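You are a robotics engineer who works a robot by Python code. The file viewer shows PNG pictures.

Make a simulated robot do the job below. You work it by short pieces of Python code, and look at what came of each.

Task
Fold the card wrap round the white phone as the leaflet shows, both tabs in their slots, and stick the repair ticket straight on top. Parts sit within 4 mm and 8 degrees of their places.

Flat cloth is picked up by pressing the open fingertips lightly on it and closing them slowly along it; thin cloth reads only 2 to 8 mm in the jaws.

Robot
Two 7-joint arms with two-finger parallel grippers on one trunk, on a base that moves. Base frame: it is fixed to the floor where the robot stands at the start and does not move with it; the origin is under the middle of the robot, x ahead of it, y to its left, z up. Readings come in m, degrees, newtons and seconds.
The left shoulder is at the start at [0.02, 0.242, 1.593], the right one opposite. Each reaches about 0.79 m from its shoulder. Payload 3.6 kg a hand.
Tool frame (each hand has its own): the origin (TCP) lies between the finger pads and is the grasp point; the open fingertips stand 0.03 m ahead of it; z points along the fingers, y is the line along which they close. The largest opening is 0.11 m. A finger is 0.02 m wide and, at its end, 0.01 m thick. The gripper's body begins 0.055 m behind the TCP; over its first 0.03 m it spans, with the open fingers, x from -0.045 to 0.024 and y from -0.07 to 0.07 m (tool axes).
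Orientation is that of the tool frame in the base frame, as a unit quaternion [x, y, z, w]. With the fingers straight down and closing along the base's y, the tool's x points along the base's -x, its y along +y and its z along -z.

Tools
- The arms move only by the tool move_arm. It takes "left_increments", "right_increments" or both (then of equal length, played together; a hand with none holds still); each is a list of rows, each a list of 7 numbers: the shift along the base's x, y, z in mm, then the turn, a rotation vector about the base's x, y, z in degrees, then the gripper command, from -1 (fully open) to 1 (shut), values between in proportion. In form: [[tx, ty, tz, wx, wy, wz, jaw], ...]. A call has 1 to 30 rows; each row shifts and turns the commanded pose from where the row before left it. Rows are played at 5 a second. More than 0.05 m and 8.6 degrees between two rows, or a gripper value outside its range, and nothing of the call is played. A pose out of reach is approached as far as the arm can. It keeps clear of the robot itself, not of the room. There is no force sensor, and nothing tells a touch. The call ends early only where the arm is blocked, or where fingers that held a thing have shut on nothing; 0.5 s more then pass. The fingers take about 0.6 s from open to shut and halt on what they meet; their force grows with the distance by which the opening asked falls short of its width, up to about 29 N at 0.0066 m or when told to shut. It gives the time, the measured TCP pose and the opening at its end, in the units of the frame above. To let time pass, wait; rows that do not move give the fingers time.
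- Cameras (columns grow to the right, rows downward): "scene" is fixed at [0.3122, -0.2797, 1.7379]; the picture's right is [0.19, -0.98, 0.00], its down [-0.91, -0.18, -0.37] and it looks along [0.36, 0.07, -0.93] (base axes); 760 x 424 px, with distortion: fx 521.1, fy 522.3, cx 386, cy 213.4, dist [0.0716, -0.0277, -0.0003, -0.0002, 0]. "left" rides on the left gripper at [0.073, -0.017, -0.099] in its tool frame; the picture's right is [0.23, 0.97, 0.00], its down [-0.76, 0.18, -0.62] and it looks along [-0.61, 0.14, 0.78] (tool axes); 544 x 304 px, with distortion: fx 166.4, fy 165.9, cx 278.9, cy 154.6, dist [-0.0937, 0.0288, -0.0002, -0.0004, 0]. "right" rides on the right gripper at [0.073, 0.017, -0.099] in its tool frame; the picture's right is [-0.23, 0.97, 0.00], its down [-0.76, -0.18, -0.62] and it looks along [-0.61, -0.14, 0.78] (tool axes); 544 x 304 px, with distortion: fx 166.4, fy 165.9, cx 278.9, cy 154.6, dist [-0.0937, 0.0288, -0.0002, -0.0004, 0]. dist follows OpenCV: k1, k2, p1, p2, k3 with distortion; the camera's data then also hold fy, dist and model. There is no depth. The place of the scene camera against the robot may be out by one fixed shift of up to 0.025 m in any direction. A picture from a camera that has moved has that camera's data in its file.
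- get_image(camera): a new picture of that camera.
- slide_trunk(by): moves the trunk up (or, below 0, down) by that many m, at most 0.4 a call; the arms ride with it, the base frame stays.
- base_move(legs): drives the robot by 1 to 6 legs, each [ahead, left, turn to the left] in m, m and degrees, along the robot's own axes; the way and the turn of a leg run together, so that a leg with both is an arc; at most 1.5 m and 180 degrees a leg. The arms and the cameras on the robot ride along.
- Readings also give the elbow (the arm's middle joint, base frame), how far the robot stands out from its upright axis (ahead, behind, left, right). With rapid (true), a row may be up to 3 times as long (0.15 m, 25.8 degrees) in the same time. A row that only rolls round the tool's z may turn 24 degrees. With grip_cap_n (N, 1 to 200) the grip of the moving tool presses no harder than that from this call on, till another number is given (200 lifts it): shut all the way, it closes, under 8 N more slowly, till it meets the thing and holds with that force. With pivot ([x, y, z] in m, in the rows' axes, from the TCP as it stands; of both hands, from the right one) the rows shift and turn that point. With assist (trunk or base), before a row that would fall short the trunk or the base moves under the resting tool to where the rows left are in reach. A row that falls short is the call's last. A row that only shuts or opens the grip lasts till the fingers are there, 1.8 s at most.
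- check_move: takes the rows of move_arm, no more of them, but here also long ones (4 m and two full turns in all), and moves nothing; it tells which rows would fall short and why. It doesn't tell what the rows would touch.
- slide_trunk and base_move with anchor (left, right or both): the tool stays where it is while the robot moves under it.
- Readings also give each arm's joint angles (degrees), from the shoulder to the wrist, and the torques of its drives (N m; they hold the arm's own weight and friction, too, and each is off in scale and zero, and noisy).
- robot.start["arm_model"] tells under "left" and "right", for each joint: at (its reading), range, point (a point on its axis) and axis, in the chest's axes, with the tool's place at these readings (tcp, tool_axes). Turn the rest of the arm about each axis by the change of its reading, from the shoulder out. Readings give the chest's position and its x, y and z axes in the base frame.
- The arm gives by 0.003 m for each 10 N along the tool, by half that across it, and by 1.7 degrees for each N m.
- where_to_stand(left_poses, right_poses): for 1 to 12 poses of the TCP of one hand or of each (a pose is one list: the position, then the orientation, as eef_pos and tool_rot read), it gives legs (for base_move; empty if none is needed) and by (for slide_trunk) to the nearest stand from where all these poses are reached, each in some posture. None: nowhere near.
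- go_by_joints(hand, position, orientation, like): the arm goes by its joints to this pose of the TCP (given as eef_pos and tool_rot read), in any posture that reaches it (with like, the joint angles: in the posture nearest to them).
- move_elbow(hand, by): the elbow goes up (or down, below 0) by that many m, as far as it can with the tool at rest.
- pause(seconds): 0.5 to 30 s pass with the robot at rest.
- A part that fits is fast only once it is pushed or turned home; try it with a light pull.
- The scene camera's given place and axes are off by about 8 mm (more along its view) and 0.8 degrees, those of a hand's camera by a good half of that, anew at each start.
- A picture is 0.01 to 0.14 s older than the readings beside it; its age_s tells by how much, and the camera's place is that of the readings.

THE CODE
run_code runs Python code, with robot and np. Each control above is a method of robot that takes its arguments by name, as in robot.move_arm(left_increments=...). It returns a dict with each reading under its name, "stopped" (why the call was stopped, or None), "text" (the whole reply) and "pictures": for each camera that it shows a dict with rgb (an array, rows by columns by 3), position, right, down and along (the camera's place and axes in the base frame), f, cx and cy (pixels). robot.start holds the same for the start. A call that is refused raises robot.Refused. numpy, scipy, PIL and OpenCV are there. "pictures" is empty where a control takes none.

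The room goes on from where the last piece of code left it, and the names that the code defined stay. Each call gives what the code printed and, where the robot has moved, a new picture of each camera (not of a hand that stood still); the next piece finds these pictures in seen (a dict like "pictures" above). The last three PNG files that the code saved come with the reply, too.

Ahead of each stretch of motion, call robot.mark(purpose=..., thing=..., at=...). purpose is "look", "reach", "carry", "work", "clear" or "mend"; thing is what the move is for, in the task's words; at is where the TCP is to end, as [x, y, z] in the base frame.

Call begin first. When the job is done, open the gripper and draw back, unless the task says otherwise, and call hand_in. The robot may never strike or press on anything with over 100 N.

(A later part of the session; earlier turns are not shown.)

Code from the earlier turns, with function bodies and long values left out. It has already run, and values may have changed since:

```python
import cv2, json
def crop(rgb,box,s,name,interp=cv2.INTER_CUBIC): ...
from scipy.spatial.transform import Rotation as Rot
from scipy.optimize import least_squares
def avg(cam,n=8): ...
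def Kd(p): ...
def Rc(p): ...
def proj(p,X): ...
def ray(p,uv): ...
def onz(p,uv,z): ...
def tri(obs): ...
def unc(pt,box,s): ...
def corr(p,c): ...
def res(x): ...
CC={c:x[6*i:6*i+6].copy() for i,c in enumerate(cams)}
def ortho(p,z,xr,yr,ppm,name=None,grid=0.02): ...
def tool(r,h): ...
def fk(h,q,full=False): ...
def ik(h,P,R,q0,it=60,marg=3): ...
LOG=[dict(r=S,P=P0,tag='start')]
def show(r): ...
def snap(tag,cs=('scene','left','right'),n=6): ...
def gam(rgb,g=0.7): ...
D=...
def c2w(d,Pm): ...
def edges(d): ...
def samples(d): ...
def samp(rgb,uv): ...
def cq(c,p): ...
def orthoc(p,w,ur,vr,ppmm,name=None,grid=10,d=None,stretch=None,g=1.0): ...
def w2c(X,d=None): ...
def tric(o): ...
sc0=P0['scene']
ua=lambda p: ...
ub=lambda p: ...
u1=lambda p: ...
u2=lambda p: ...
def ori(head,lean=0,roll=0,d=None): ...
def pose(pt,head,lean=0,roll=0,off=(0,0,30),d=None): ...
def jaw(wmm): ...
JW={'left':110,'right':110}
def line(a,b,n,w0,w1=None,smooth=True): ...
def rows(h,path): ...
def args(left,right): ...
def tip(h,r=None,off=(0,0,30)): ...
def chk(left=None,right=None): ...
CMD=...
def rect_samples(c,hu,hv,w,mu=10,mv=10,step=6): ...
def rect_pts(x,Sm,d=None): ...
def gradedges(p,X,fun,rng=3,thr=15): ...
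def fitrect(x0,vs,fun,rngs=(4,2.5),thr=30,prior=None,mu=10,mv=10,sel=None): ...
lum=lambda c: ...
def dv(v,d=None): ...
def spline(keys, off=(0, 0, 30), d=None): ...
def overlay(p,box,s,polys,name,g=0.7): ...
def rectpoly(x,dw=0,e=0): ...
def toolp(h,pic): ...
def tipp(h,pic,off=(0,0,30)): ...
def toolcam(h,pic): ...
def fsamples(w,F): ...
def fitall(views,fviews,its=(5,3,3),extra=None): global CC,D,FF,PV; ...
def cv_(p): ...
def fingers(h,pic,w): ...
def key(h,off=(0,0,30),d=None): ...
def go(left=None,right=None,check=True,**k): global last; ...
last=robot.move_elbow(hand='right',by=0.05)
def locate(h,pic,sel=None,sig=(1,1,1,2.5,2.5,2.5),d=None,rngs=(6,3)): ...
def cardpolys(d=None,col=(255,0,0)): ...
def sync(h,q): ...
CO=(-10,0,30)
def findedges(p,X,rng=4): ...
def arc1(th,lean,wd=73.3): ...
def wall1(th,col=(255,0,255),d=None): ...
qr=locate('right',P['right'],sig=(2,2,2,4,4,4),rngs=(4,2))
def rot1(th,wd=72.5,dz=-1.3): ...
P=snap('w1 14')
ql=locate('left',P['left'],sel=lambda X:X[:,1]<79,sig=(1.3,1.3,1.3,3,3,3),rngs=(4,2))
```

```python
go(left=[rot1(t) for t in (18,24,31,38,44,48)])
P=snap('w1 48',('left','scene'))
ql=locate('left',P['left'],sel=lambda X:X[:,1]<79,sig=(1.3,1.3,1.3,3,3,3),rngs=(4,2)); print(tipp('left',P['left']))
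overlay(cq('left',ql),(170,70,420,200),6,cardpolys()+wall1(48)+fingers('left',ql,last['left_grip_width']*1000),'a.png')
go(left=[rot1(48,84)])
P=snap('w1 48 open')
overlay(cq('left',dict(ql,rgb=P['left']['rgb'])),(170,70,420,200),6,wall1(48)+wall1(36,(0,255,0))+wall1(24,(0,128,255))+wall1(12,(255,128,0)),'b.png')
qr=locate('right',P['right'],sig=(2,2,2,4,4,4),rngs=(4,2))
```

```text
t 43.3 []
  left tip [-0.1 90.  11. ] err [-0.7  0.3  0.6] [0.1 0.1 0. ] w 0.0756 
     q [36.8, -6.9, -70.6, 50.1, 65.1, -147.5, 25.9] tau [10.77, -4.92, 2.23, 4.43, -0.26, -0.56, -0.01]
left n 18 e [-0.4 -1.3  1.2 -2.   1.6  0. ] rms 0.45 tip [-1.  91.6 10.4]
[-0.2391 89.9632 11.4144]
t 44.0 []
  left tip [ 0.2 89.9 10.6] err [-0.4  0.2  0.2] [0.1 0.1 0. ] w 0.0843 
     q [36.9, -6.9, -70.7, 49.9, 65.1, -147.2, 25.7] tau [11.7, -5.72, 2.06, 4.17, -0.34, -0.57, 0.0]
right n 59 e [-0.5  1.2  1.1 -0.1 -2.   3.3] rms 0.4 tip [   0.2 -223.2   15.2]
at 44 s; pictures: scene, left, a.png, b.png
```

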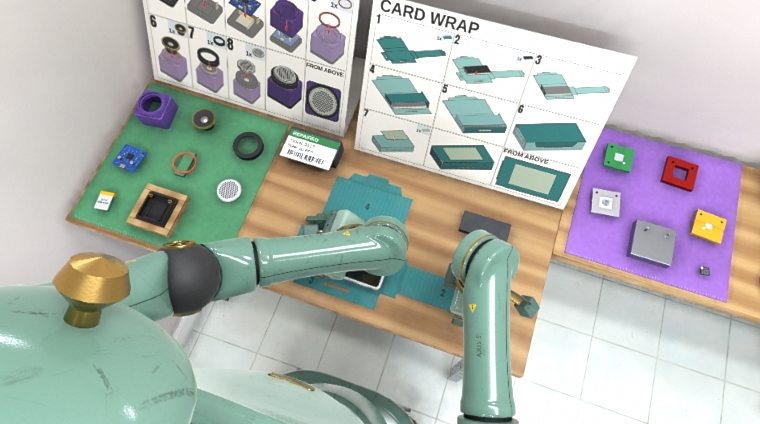

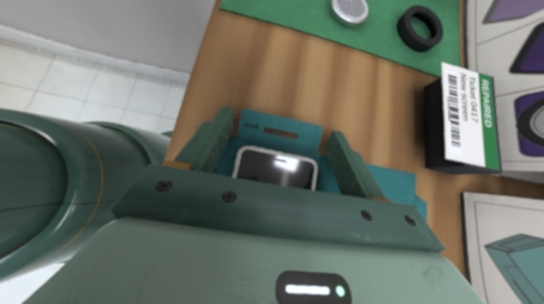

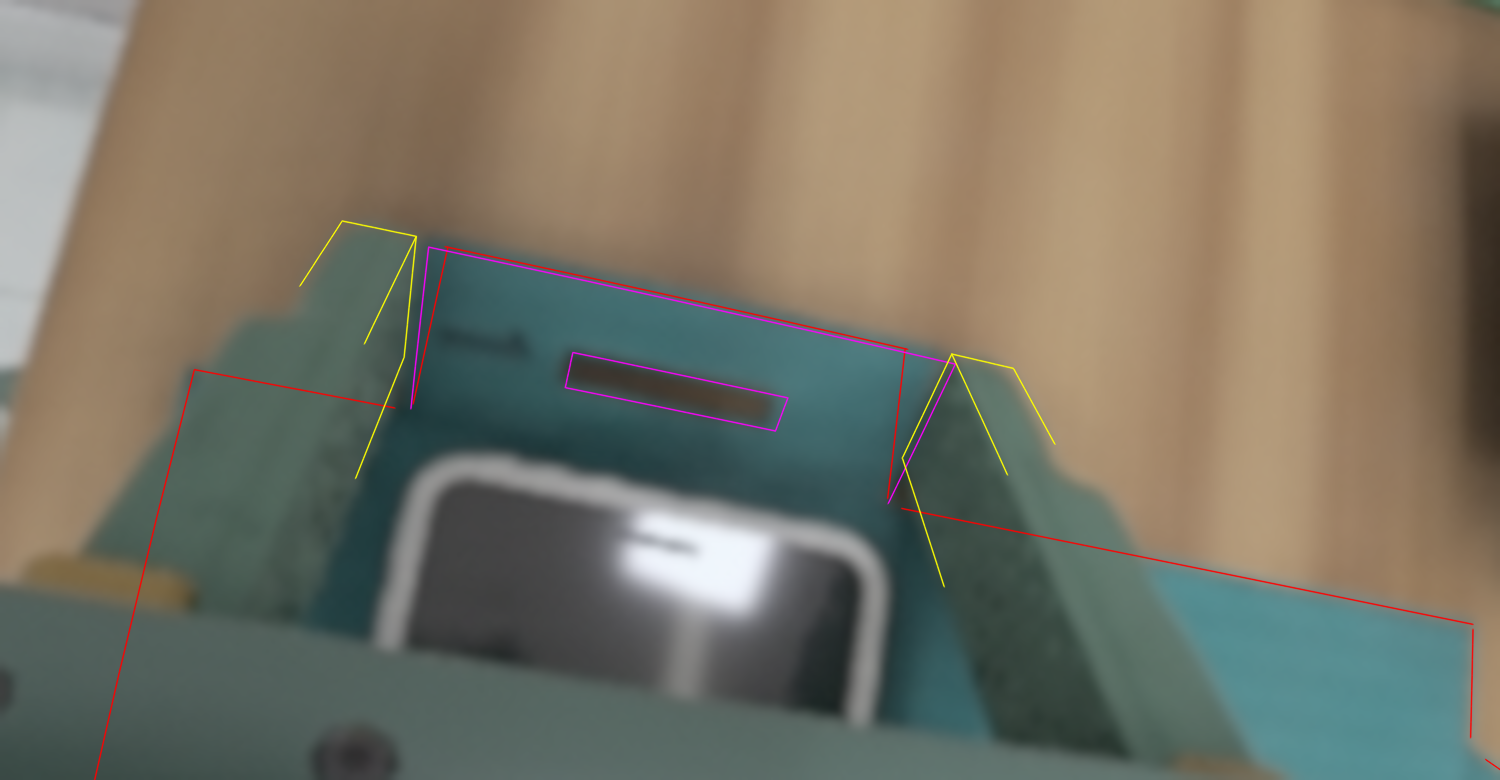

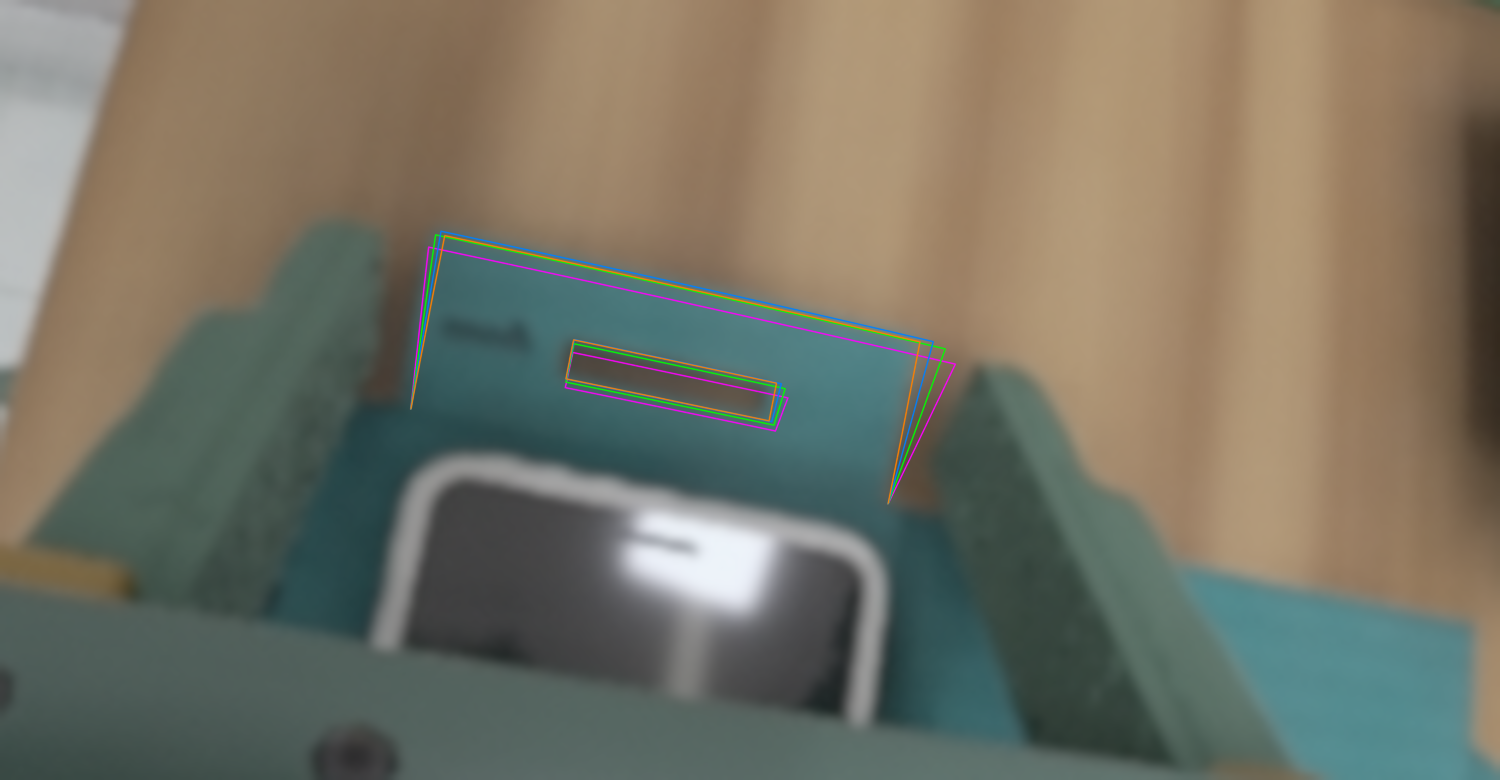

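```python
D0=dict(D)
def cardpose(p,sel,d0=None,rngs=(4,2)):
    d=dict(d0 or D); Xc=w2c(samples(d),d); Xc=Xc[sel(Xc[:,0])]
    for rng in rngs:
        m=findedges(p,c2w(d,Xc),rng)
        def rs(y):
            return ((proj(p,c2w(dict(d,x=y[0],y=y[1],yaw=y[2]),Xc[m[:,0].astype(int),0]))-m[:,1:3])*m[:,3:5]).sum(1)/.2
        s=least_squares(rs,[d['x'],d['y'],d['yaw']],loss='cauchy',f_scale=2); d.update(x=s.x[0],y=s.x[1],yaw=s.x[2])
    return d,len(m),np.median(abs(s.fun))*.2
def update(P,sel,apply=True,rngs=(4,2)):
    global D
    d0,_,_=cardpose(cq('scene',sc0),sel,D0); d,n,e=cardpose(cq('scene',P['scene']),sel,rngs=rngs)
    for k in('x','y','yaw'): d[k]+=D0[k]-d0[k]
    print('card: n',n,'res',round(e,2),'moved',w2c(c2w(d,[0,0,0]),D0).round(1),'yaw',round(d['yaw']-D0['yaw'],2))
    if apply: D=d
update(P,lambda X:X[:,1]<79)
def polysamples(segs,step=5):
    Pm=[]
    for a,b,o,n in segs:
        a=np.array(a,float);b=np.array(b,float);L=np.linalg.norm(b-a)
        for t in np.linspace(.12,.88,n): Pm.append([a+(b-a)*t,a+(b-a)*(t+0.5/L),a+(b-a)*t+np.array(o)*0.5])
    return np.array(Pm)
def w1s(th):
    t=np.radians(th); f=lambda u,r:[u,78.2+r*np.cos(t),r*np.sin(t)]; e=np.array([0,np.cos(t),np.sin(t)])
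    return polysamples([(f(-37.7,0),f(-37.7,26.3),[-1,0,0],6),(f(37.7,0),f(37.7,26.3),[1,0,0],6),(f(-37,26.3),f(37,26.3),e,10),([40,77.9,0],[155,77.9,0],[0,1,0],14),([155.5,77,0],[155.5,57,0],[1,0,0],4)])
for L in (LOG[-1],[l for l in LOG if l['tag']=='w1 straddle2'][0]):
  y=np.r_[np.zeros(6),15.]; pic=L['P']['left']; dd=D if L is LOG[-1] else D0
  for rng in(4,3,2):
    m=findedges(corr(pic,CC['left']+y[:6]/1000),c2w(dd,w1s(y[6])),rng)
    s=least_squares(lambda y:np.r_[((proj(corr(pic,CC['left']+y[:6]/1000),c2w(dd,w1s(y[6]))[m[:,0].astype(int),0])-m[:,1:3])*m[:,3:5]).sum(1)/.3,y[:6]/[1,1,1,2.5,2.5,2.5]],y,loss='soft_l1'); y=s.x
  print(len(m),y.round(1),s.fun.std())
a=fitrect([0.3,0,0,10,31.7,69.2],[cq('scene',LOG[-3]['P']['scene'])],lum,rngs=(3,2),prior=[9,9,9,.01,9,9])
update(LOG[-3]['P'],lambda X:X[:,1]<79,False)
```

```text
card: n 110 res 0.06 moved [ 0.5 -2.   0. ] yaw -0.13
34 [ 0.5  0.3  2.2  0.6 -0.3 -2.9 14.5] 0.5125978335497138
29 [1.3 0.6 1.2 0.1 0.1 1.1 0.4] 0.3946476450705002
[51] med 0.05 [ 1.35  1.26 -0.51 10.   31.38 69.43]
card: n 119 res 0.05 moved [0.4 0.2 0. ] yaw -0.06
at 44 s; pictures: none, as the robot has not moved
```

```python
robot.mark(purpose='reach',thing='card wrap flap 1',at=pose((0,106,2),90,6,off=CO)[0].tolist())
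k=key('left',CO); print(np.round(k,1),np.round(key('right'),1))
L_=spline([k,(1,0,85,7,90,-44,0,84),(4,0,100,10,90,-22,0,84),(7,0,111,7,90,0,0,84),(8,0,111,5,90,5,0,20),(9,0,110,4,90,6,0,20),(11,0,107,2.5,90,6,0,20)],CO)
R_=spline([key('right'),(4,0,-216,7,-90,0,0,68),(9,0,-215,-2.4,-90,0,0,68)])
go(L_,R_)
P=snap('w1 behind')
ql=locate('left',P['left'],sel=lambda X:X[:,1]<79,sig=(1.3,1.3,1.3,3,3,3),rngs=(4,2)); print(tipp('left',ql,CO),tipp('left',P['left'],CO))
qr=locate('right',P['right'],sig=(2,2,2,4,4,4),rngs=(4,2))
overlay(cq('left',ql),(170,70,420,200),6,cardpolys()+wall1(14.5)+fingers('left',ql,20),'a.png')
overlay(cq('right',qr),(170,20,420,200),6,cardpolys()+fingers('right',qr,68),'b.png')
```

```text
[  0.   -0.1  84.9   2.9  90.1 -48.    0.   84. ] [   0.     0.2 -223.6   15.6  -89.9    0.     0.    80. ]
t 46.5 []
  left tip [ -1.5 118.4   3.2] err [-1.7  1.5  1.7] [-0.1 -0.3 -0. ] w 0.0202 
     q [25.9, 29.1, -53.2, 93.6, 69.1, -97.3, -13.8] tau [10.04, 1.36, 3.84, 5.33, 0.0, 0.05, 0.07]
  right tip [   0.2 -215.     0.2] err [ 0.2 -0.   2.6] [ 0.1 -0.1  0.3] w 0.0682 
     q [8.4, 4.3, -15.5, 92.8, 145.0, 119.5, 65.0] tau [5.89, -0.23, 0.07, 3.39, 0.12, 0.07, -0.04]
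left n 32 e [ 0.4  0.9  1.9 -0.1  1.1  0.6] rms 0.45 tip [ -1. 118.   2.]
[ -1.0087 108.0261   3.0672] [ -1.6585 109.8929   3.846 ]
right n 55 e [-1.7  1.1 -0.3 -0.5 -0.9  3.4] rms 0.44 tip [   0.7 -215.7    0.2]
at 47 s; pictures: scene, right, left, a.png, b.png
```

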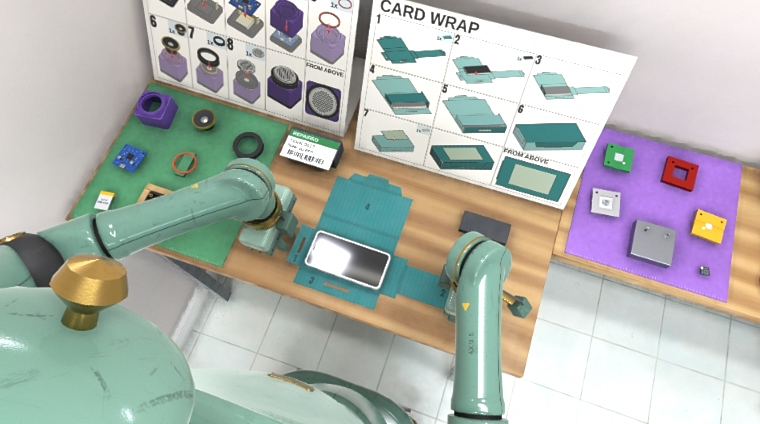

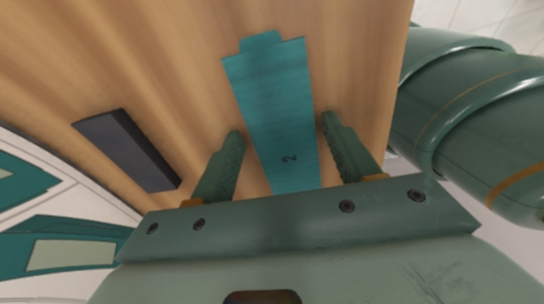

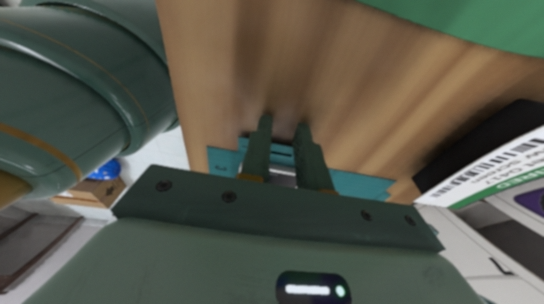

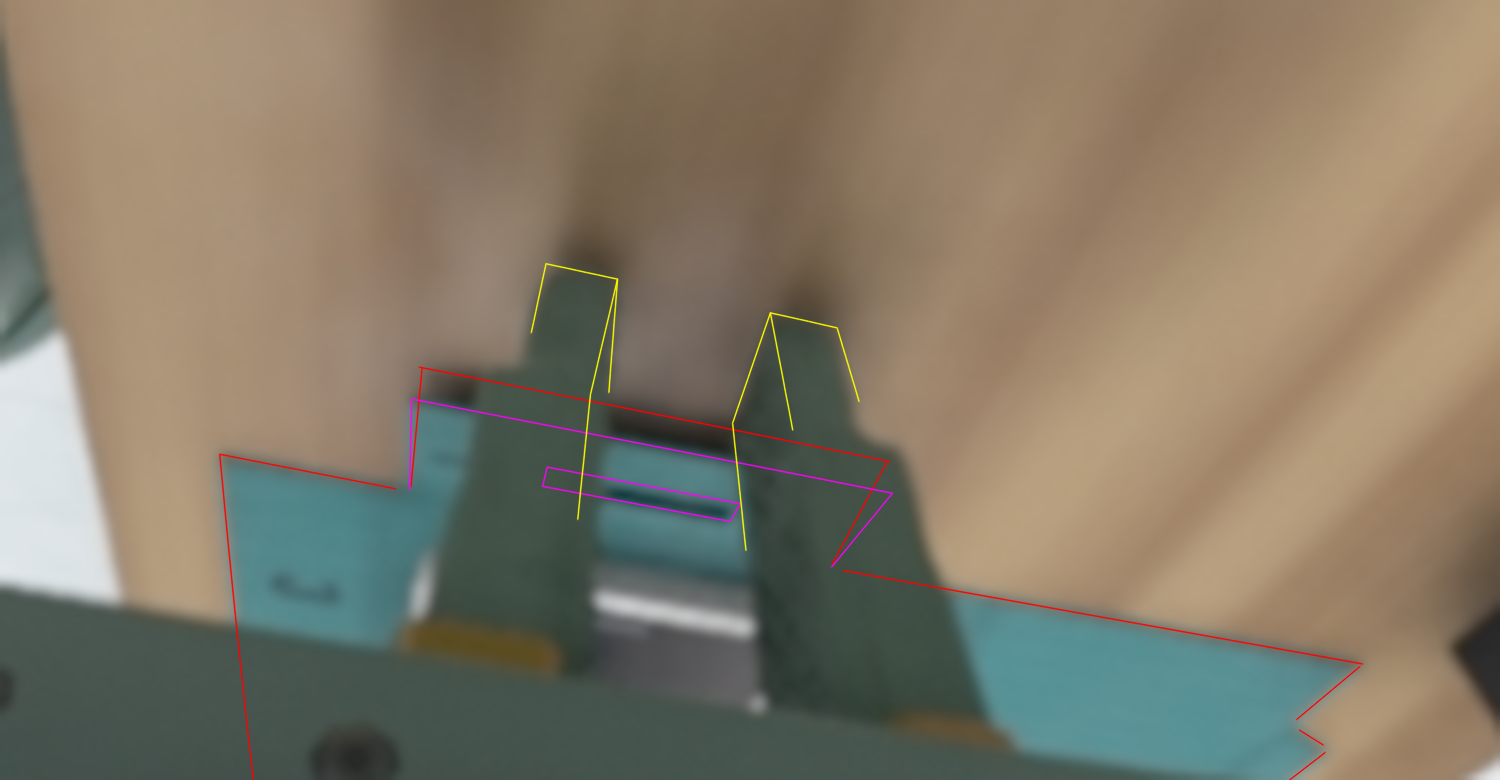

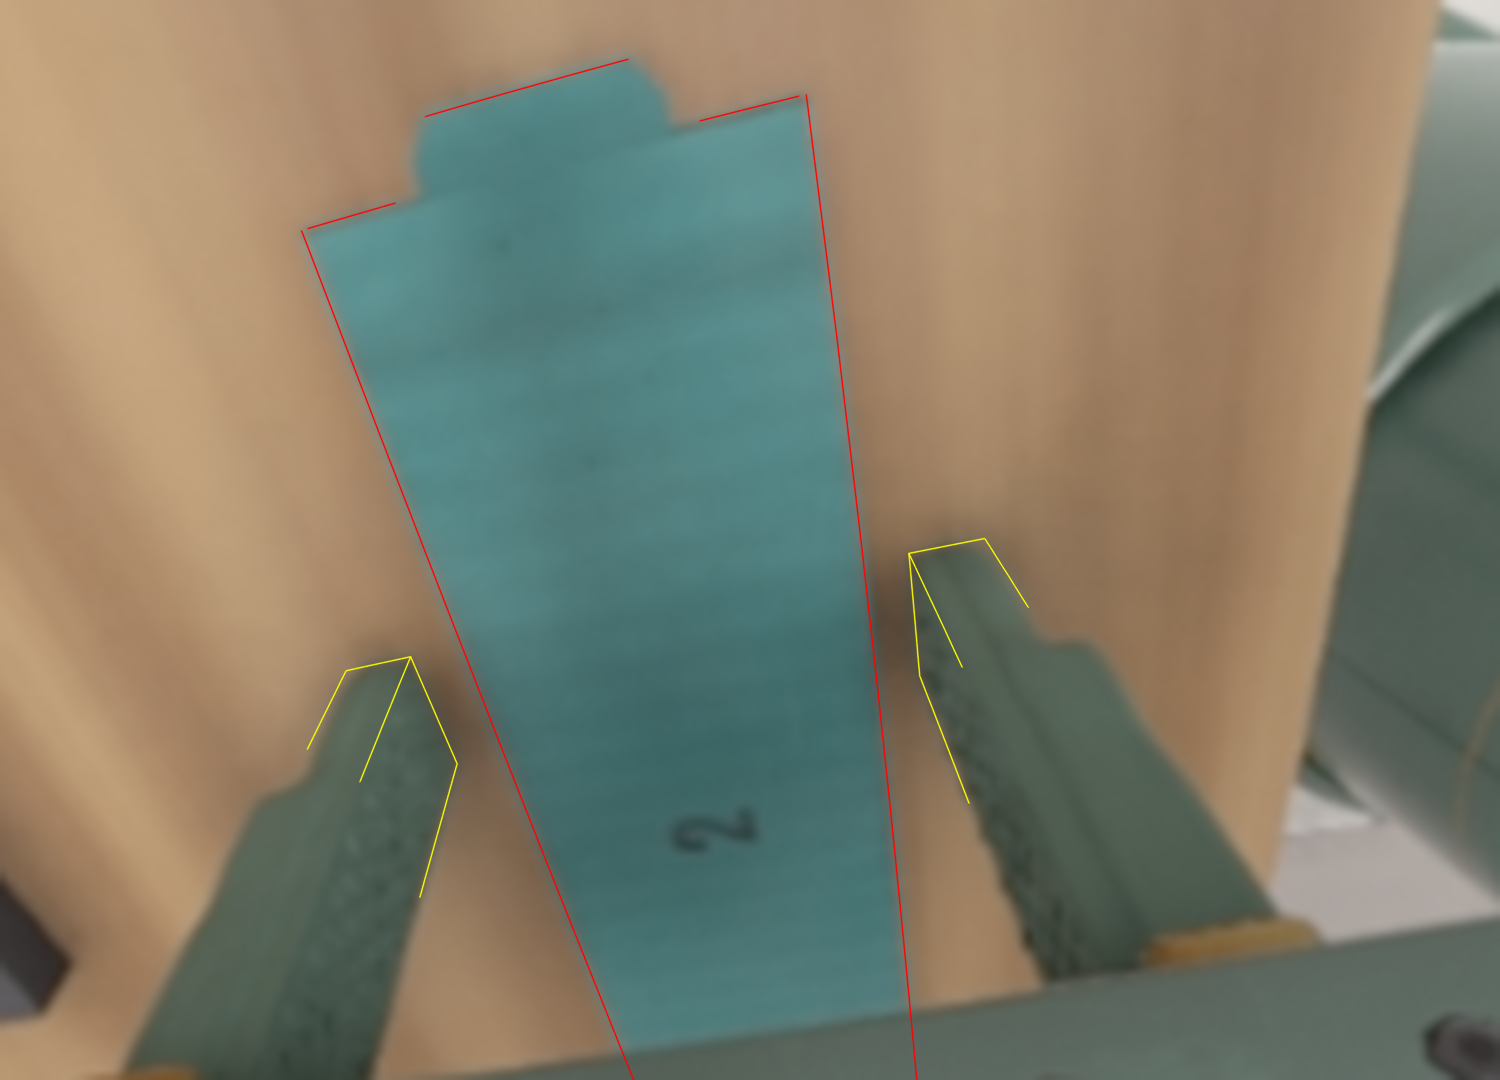

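```python
sync('left',ql)
robot.mark(purpose='work',thing='card wrap flap 1',at=pose((0,69,18),90,30,off=CO)[0].tolist())
pr=(CMD['right'][0]+dv([-0.5,0,1.2]),CMD['right'][1])
MO=(-10,0,27)
def push1(th,r,lean):
    t=np.radians(th); return pose((0,78.2+r*np.cos(t)+.7*np.sin(t),-0.7+r*np.sin(t)-.7*np.cos(t)),90,lean,off=MO)+(20,)
go(right=[pr+(68,),pr+(55.0,)])
go(left=[push1(13,26.5,6),push1(16,25,8),push1(25,24.3,14),push1(37,24,21),push1(50,23.5,27)])
P=snap('w1 50')
update(P,lambda X:X[:,1]<79)
ql=locate('left',P['left'],sel=lambda X:X[:,1]<79,sig=(1.3,1.3,1.3,3,3,3),rngs=(4,2)); print(tipp('left',ql,CO),tipp('left',P['left'],CO))
overlay(cq('left',ql),(170,70,420,200),6,cardpolys()+wall1(50)+fingers('left',ql,20),'a.png')
```

```text
t 48.4 ['stopped in row 2 (right hand): the arm was blocked; the commanded pose is now the measured one']
  right tip [   0.6 -215.5    0. ] err [ 1.  -0.6  1.2] [ 0.1 -0.1  0.3] w 0.0556 
     q [8.1, 4.3, -15.5, 93.2, 144.8, 119.7, 65.0] tau [8.05, -0.62, 0.9, 5.56, -0.07, 0.02, -0.03]
Traceback (most recent call last):
  File "code43", line 8, in <module>
    go(right=[pr+(68,),pr+(55.0,)])
    ~~^^^^^^^^^^^^^^^^^^^^^^^^^^^^^
  File "code26", line 15, in go
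    if odd: raise RuntimeError('ended early')
            ^^^^^^^^^^^^^^^^^^^^^^^^^^^^^^^^^
RuntimeError: ended early
at 48 s; pictures: scene, right
```

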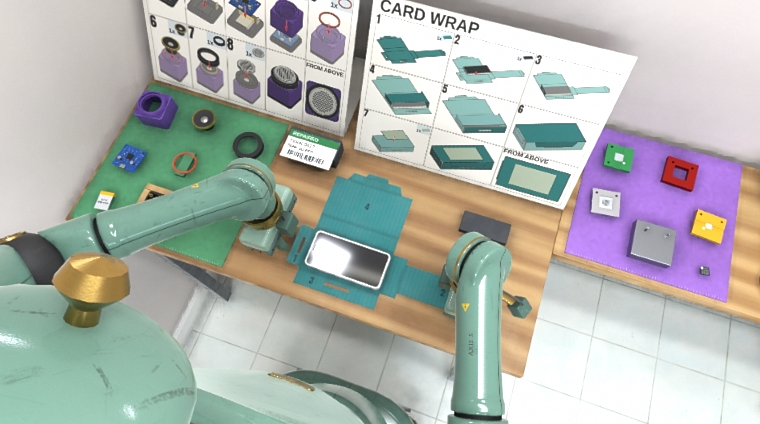

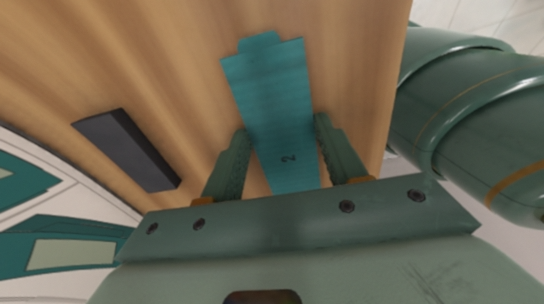

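```python
CMD['right']=pose((0.4,-215.5,0),-90); JW['right']=55
go(left=[push1(13,26.5,6),push1(16,25,8),push1(25,24.3,14),push1(37,24,21),push1(50,23.5,27)])
P=snap('w1 50')
update(P,lambda X:X[:,1]<79)
ql=locate('left',P['left'],sel=lambda X:X[:,1]<79,sig=(1.3,1.3,1.3,3,3,3),rngs=(4,2)); print(tipp('left',ql,CO),tipp('left',P['left'],CO))
qr=locate('right',P['right'],sig=(2,2,2,4,4,4),rngs=(4,2)); print(last['right_grip_width'])
overlay(cq('left',ql),(170,70,420,200),6,cardpolys()+wall1(50)+fingers('left',ql,20),'a.png')
```

```text
t 50.4 []
  left tip [ -1.3 103.5  10.9] err [-1.5  2.1  1.3] [-0.2 -0.4  0.2] w 0.0202 
     q [20.4, 33.4, -45.0, 91.8, 81.1, -78.2, -36.4] tau [9.35, 3.24, 3.95, 5.27, 0.29, 0.34, 0.05]
card: n 128 res 0.05 moved [ 0.6 -8.3  0. ] yaw -0.11
left n 71 e [ 0.4 -0.1  0.2 -0.1  0.3  0.8] rms 0.36 tip [ -0.2 107.4   9.3]
[-0.177  98.481  13.8712] [-0.5508 98.596  14.0748]
right n 48 e [-1.1  1.1  0.3  1.4 -0.9  2.3] rms 0.53 tip [  -0.2 -208.9    0.2]
0.0696
at 51 s; pictures: scene, left, a.png
```

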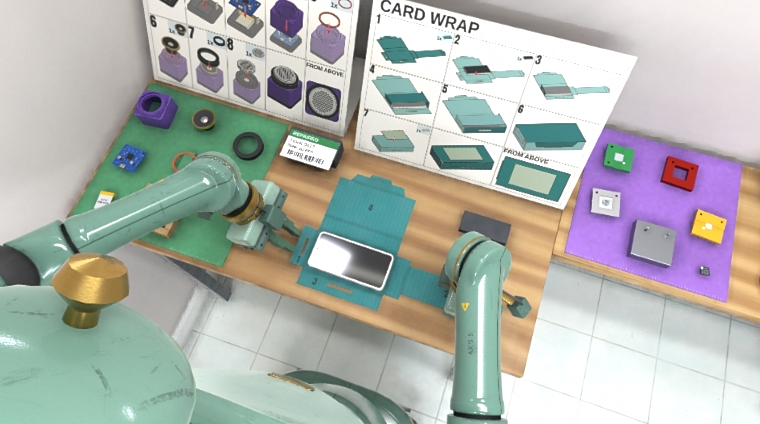

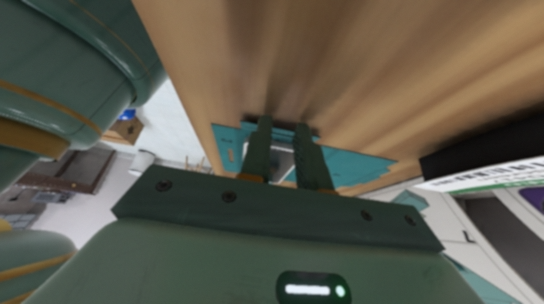

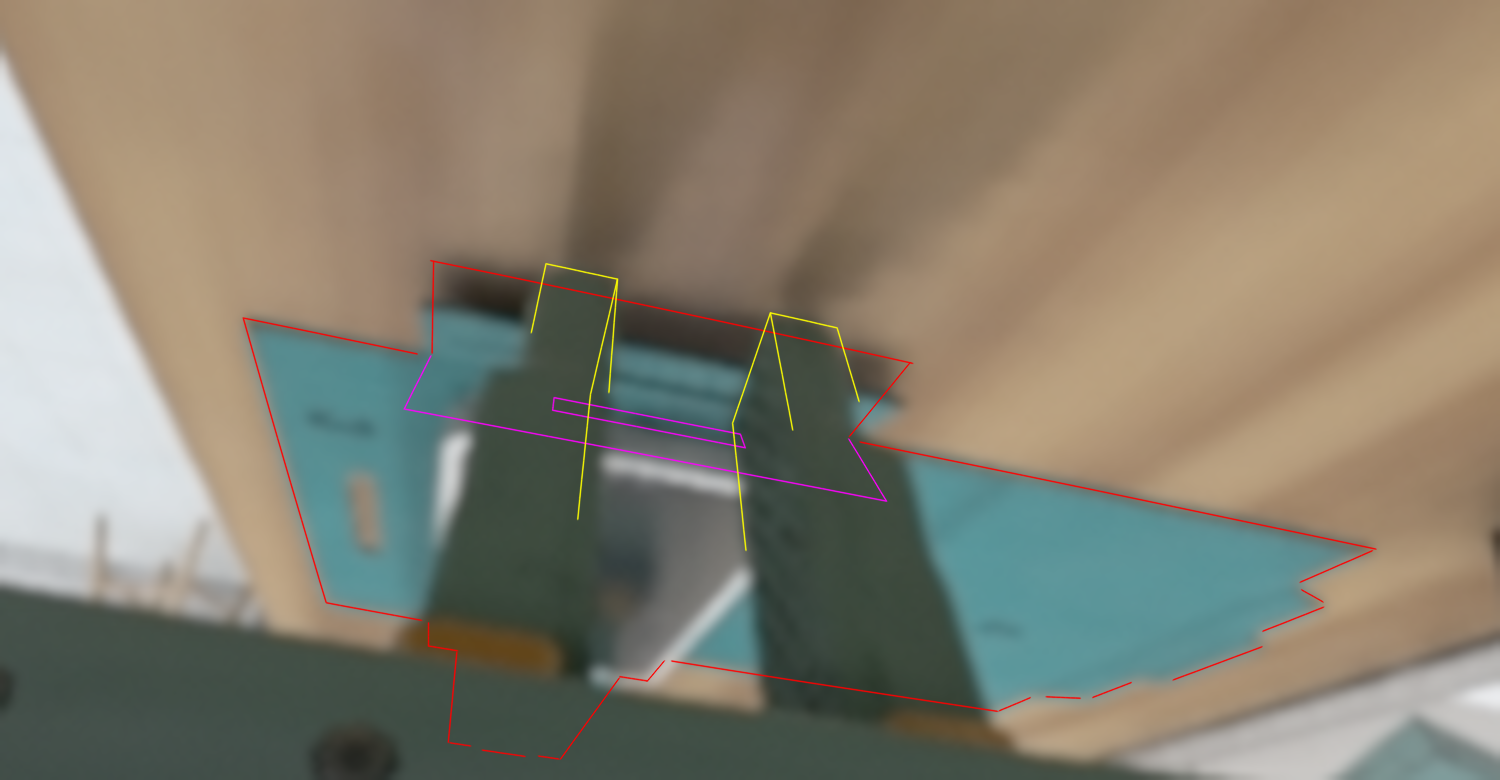

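```python
sync('left',ql)
robot.mark(purpose='mend',thing='card wrap flap 1',at=pose((0,106,2),90,6,off=CO)[0].tolist())
L_=spline([key('left',CO),(2,0,106,10,90,17,0,20),(4,0,107,3,90,7,0,20),(5,0,106,2,90,6,0,20)],CO)
go(L_,[CMD['right']+(51.5,)])
P=snap('w1 behind2')
update(P,lambda X:X[:,1]<79)
ql=locate('left',P['left'],sel=lambda X:X[:,1]<79,sig=(1.3,1.3,1.3,3,3,3),rngs=(4,2)); print(tipp('left',ql,CO),tipp('left',P['left'],CO))
qr=locate('right',P['right'],sig=(2,2,2,4,4,4),rngs=(4,2))
overlay(cq('left',ql),(170,70,420,200),6,cardpolys()+wall1(15)+fingers('left',ql,20),'a.png')
```

```text
t 52.1 []
  left tip [  0.1 117.6   1.4] err [0.1 1.6 0.4] [0.1 0.  0.1] w 0.0202 
     q [27.1, 28.2, -54.8, 92.6, 69.1, -97.1, -12.9] tau [10.52, 0.91, 3.95, 4.96, -0.02, 0.22, -0.01]
  right tip [   0.3 -209.    -0.2] err [ 0.2  0.2 -0.2] [-0.1  0.1 -0. ] w 0.0549 
     q [8.2, 4.2, -15.4, 93.0, 144.6, 119.8, 65.0] tau [8.75, -0.18, 0.58, 5.41, -0.07, 0.15, -0.04]
card: n 128 res 0.05 moved [ 0.6 -8.2  0. ] yaw -0.11
left n 32 e [ 1.2  0.1  0.9 -0.3 -0.7 -0.7] rms 0.37 tip [  0.5 115.9   0.9]
[  0.4928 105.9694   1.887 ] [ -0.9599 106.2873   2.5504]
right n 48 e [-1.3  0.8  0.7  2.4 -1.2  2.3] rms 0.56 tip [  -0.1 -208.9    0.1]
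at 52 s; pictures: scene, left, a.png
```

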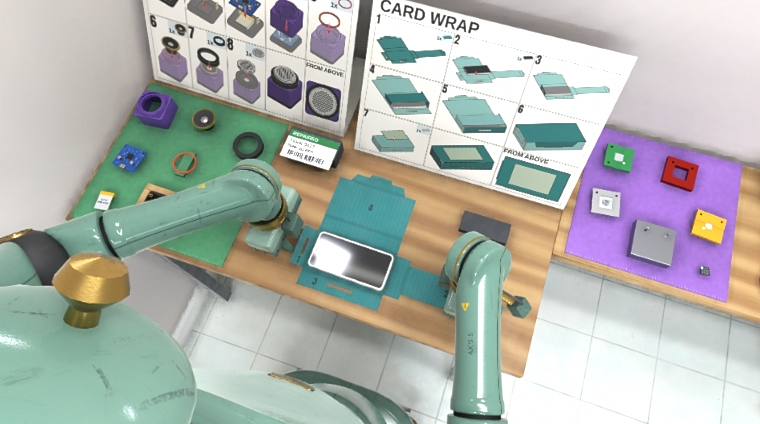

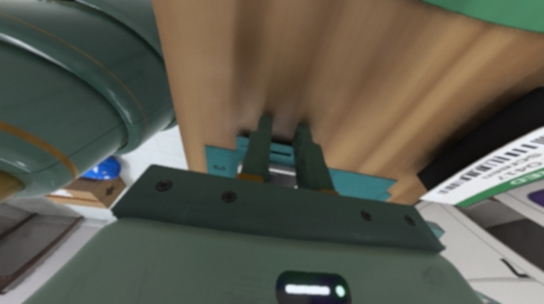

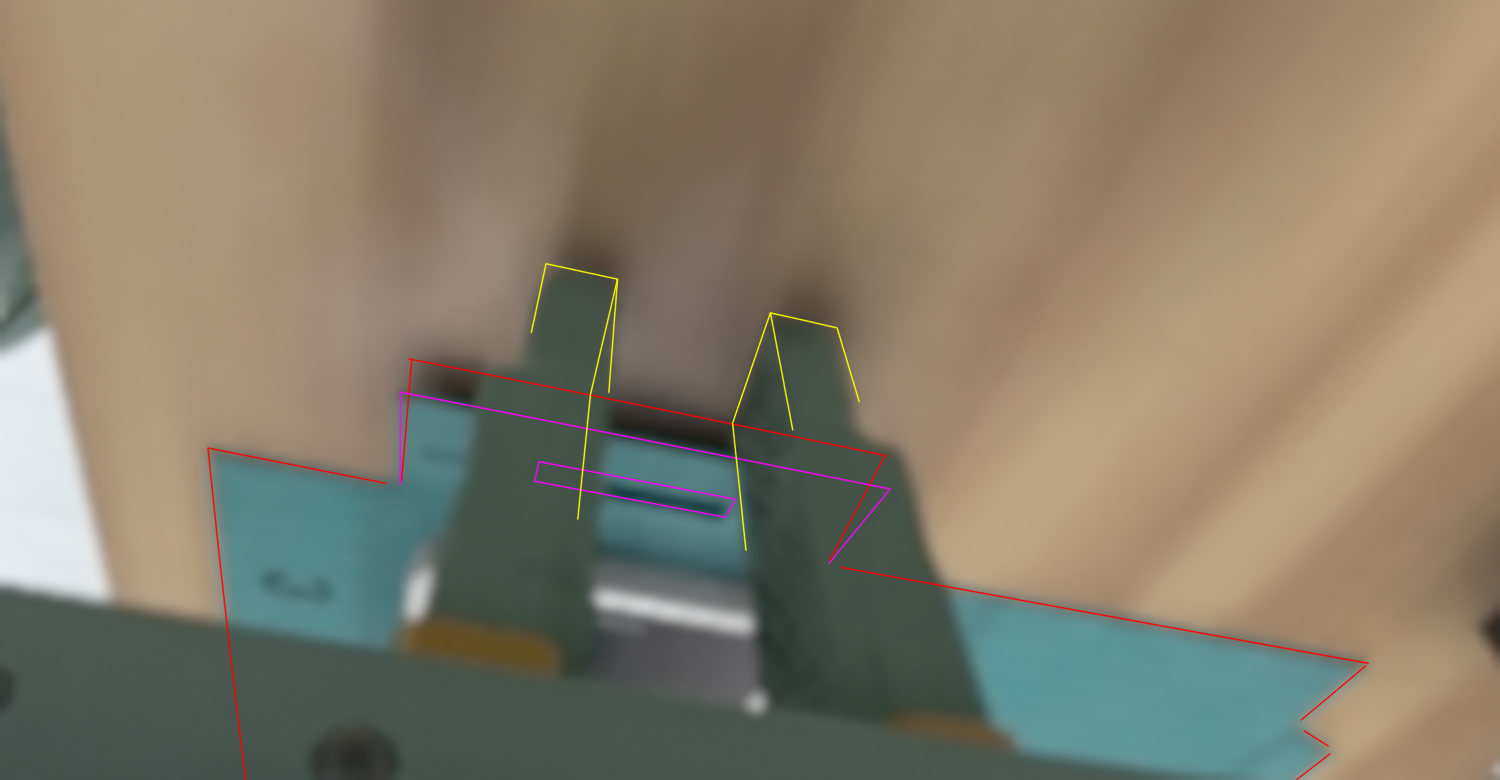

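```python
robot.mark(purpose='work',thing='card wrap flap 1',at=pose((0,69,18),90,30,off=CO)[0].tolist())
go([push1(13,25.2,6),push1(15,24.0,9),push1(22,22.8,15),push1(32,21.3,22),push1(45,20,27)],[CMD['right']+(51.5,)])
P=snap('w1 50b')
update(P,lambda X:(X[:,1]<79)&(X[:,1]>-79))
ql=locate('left',P['left'],sel=lambda X:abs(X[:,1])<79,sig=(1.3,1.3,1.3,3,3,3),rngs=(4,2)); print(tipp('left',ql,CO),tipp('left',P['left'],CO))
qr=locate('right',P['right'],sig=(2,2,2,4,4,4),rngs=(4,2)); print(last['right_grip_width'])
overlay(cq('left',ql),(170,70,420,200),6,cardpolys()+wall1(55)+fingers('left',ql,20),'a.png')
```

```text
t 53.5 []
  left tip [  1.5 103.6   8. ] err [1.3 3.3 2.3] [-0.2 -0.4  0.1] w 0.0202 
     q [21.3, 33.0, -46.6, 91.1, 80.5, -77.0, -36.1] tau [9.29, 3.04, 4.22, 5.82, 0.36, 0.58, 0.01]
  right tip [   0.3 -209.1   -0.2] err [ 0.1  0.2 -0.2] [-0.1  0.1 -0. ] w 0.0549 
     q [8.2, 4.2, -15.4, 93.0, 144.6, 119.8, 65.0] tau [8.48, -0.86, 0.59, 5.66, -0.11, 0.08, -0.02]
card: n 94 res 0.06 moved [  0.7 -13.1   0. ] yaw -0.12
left n 71 e [ 0.9  0.7  1.4  1.2 -1.3  0.1] rms 0.41 tip [  1.1 106.2   6.8]
[ 1.0664 97.3126 11.3585] [-0.3411 98.659  11.2842]
right n 50 e [-1.4  1.   0.5  2.  -1.5  3. ] rms 0.58 tip [  -0.1 -204.1    0.3]
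0.0549
at 54 s; pictures: scene, left, a.png
```

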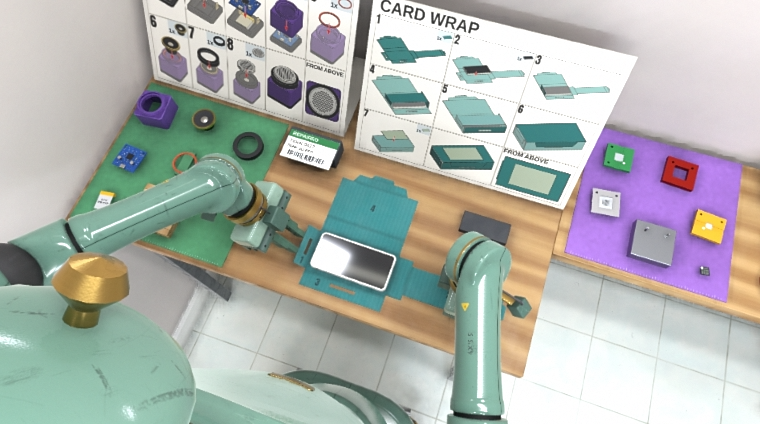

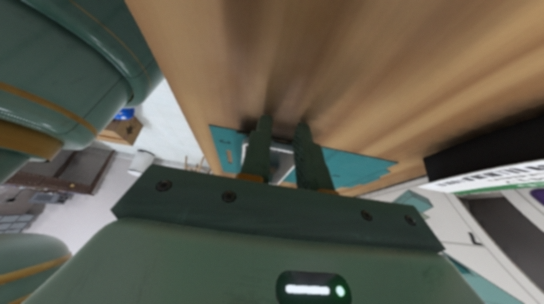

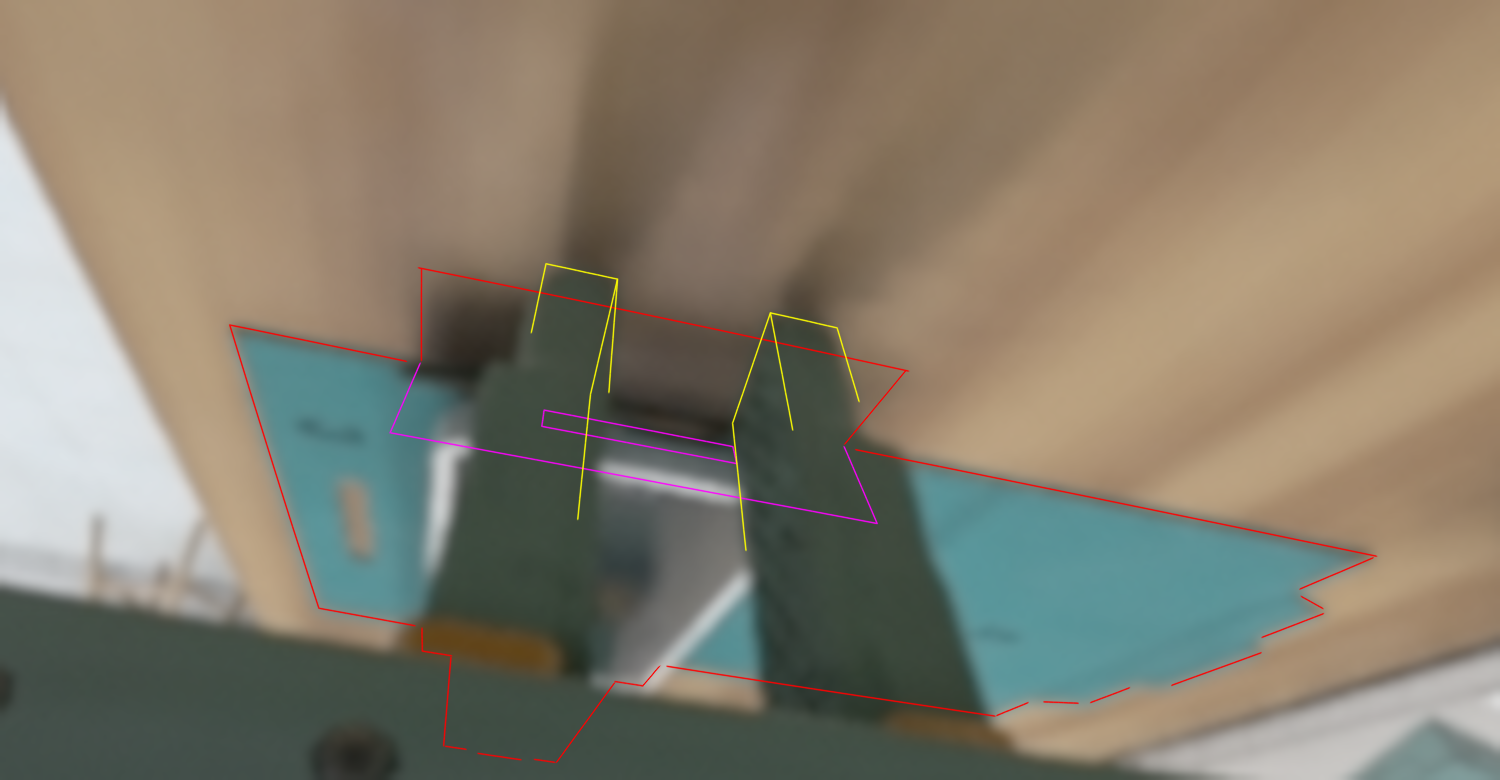

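```python
def jac(r,h):
    p,R,pts,axs=fk(h,r[h+'_joint angles'],True); t=p+R@[0,0,.03]
    C=np.array(r['chest axes']).T; Rz=Rot.from_euler('z',-D['yaw'],degrees=True).as_matrix()
    return (Rz@C@np.cross(axs,t-pts).T).T
def force(r,r0,h,sig=(.5,.6,.25,.25,.07,.08,.05)):
    J=jac(r,h); dt=np.array(r[h+'_joint torques'])-r0[h+'_joint torques']; W=1/np.array(sig)
    A=J*W[:,None]; f=np.linalg.lstsq(A,dt*W,rcond=None)[0]; return f.round(1),np.sqrt(np.diag(np.linalg.inv(A.T@A))).round(1)
LG={l['tag']:l for l in LOG}
print(jac(last,'left').round(2))
print('left on card',force(last,LG['w1 50']['r'],'left'),'right',force(last,LG['w1 behind2']['r'],'right'))
print('w1 48',force(LG['w1 48']['r'],LG['w1 48 open']['r'],'left'))
overlay(cq('right',qr),(200,60,360,180),9,fingers('right',qr,54.9),'a.png')
crop(gam(P['left']['rgb'],0.45),(220,105,340,175),12,'b.png',cv2.INTER_LANCZOS4)
crop(P['scene']['rgb'],(270,200,470,320),7,'c.png',cv2.INTER_LANCZOS4)
a=fitrect([0.3,0,0,10,31.7,69.2],[cq('scene',P['scene'])],lum,rngs=(3,2),prior=[9,9,9,.01,9,9])
```

```text
[[ 0.51  0.    0.34]
 [ 0.03  0.59 -0.11]
 [ 0.37  0.13  0.21]
 [-0.   -0.28  0.28]
 [-0.11 -0.15  0.08]
 [ 0.11 -0.14  0.07]
 [ 0.    0.    0.  ]]
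left on card (array([ 0.6, -0.8,  0.5]), array([0.5, 0.6, 0.9])) right (array([0.3, 0. , 0.2]), array([0.5, 0.4, 0.9]))
w1 48 (array([-0.8,  0.2,  0.2]), array([0.7, 0.5, 1. ]))
[40] med 0.038000000000000006 [ 1.11 -1.08 -0.63 10.   31.37 70.27]
at 54 s; pictures: a.png, b.png, c.png
```

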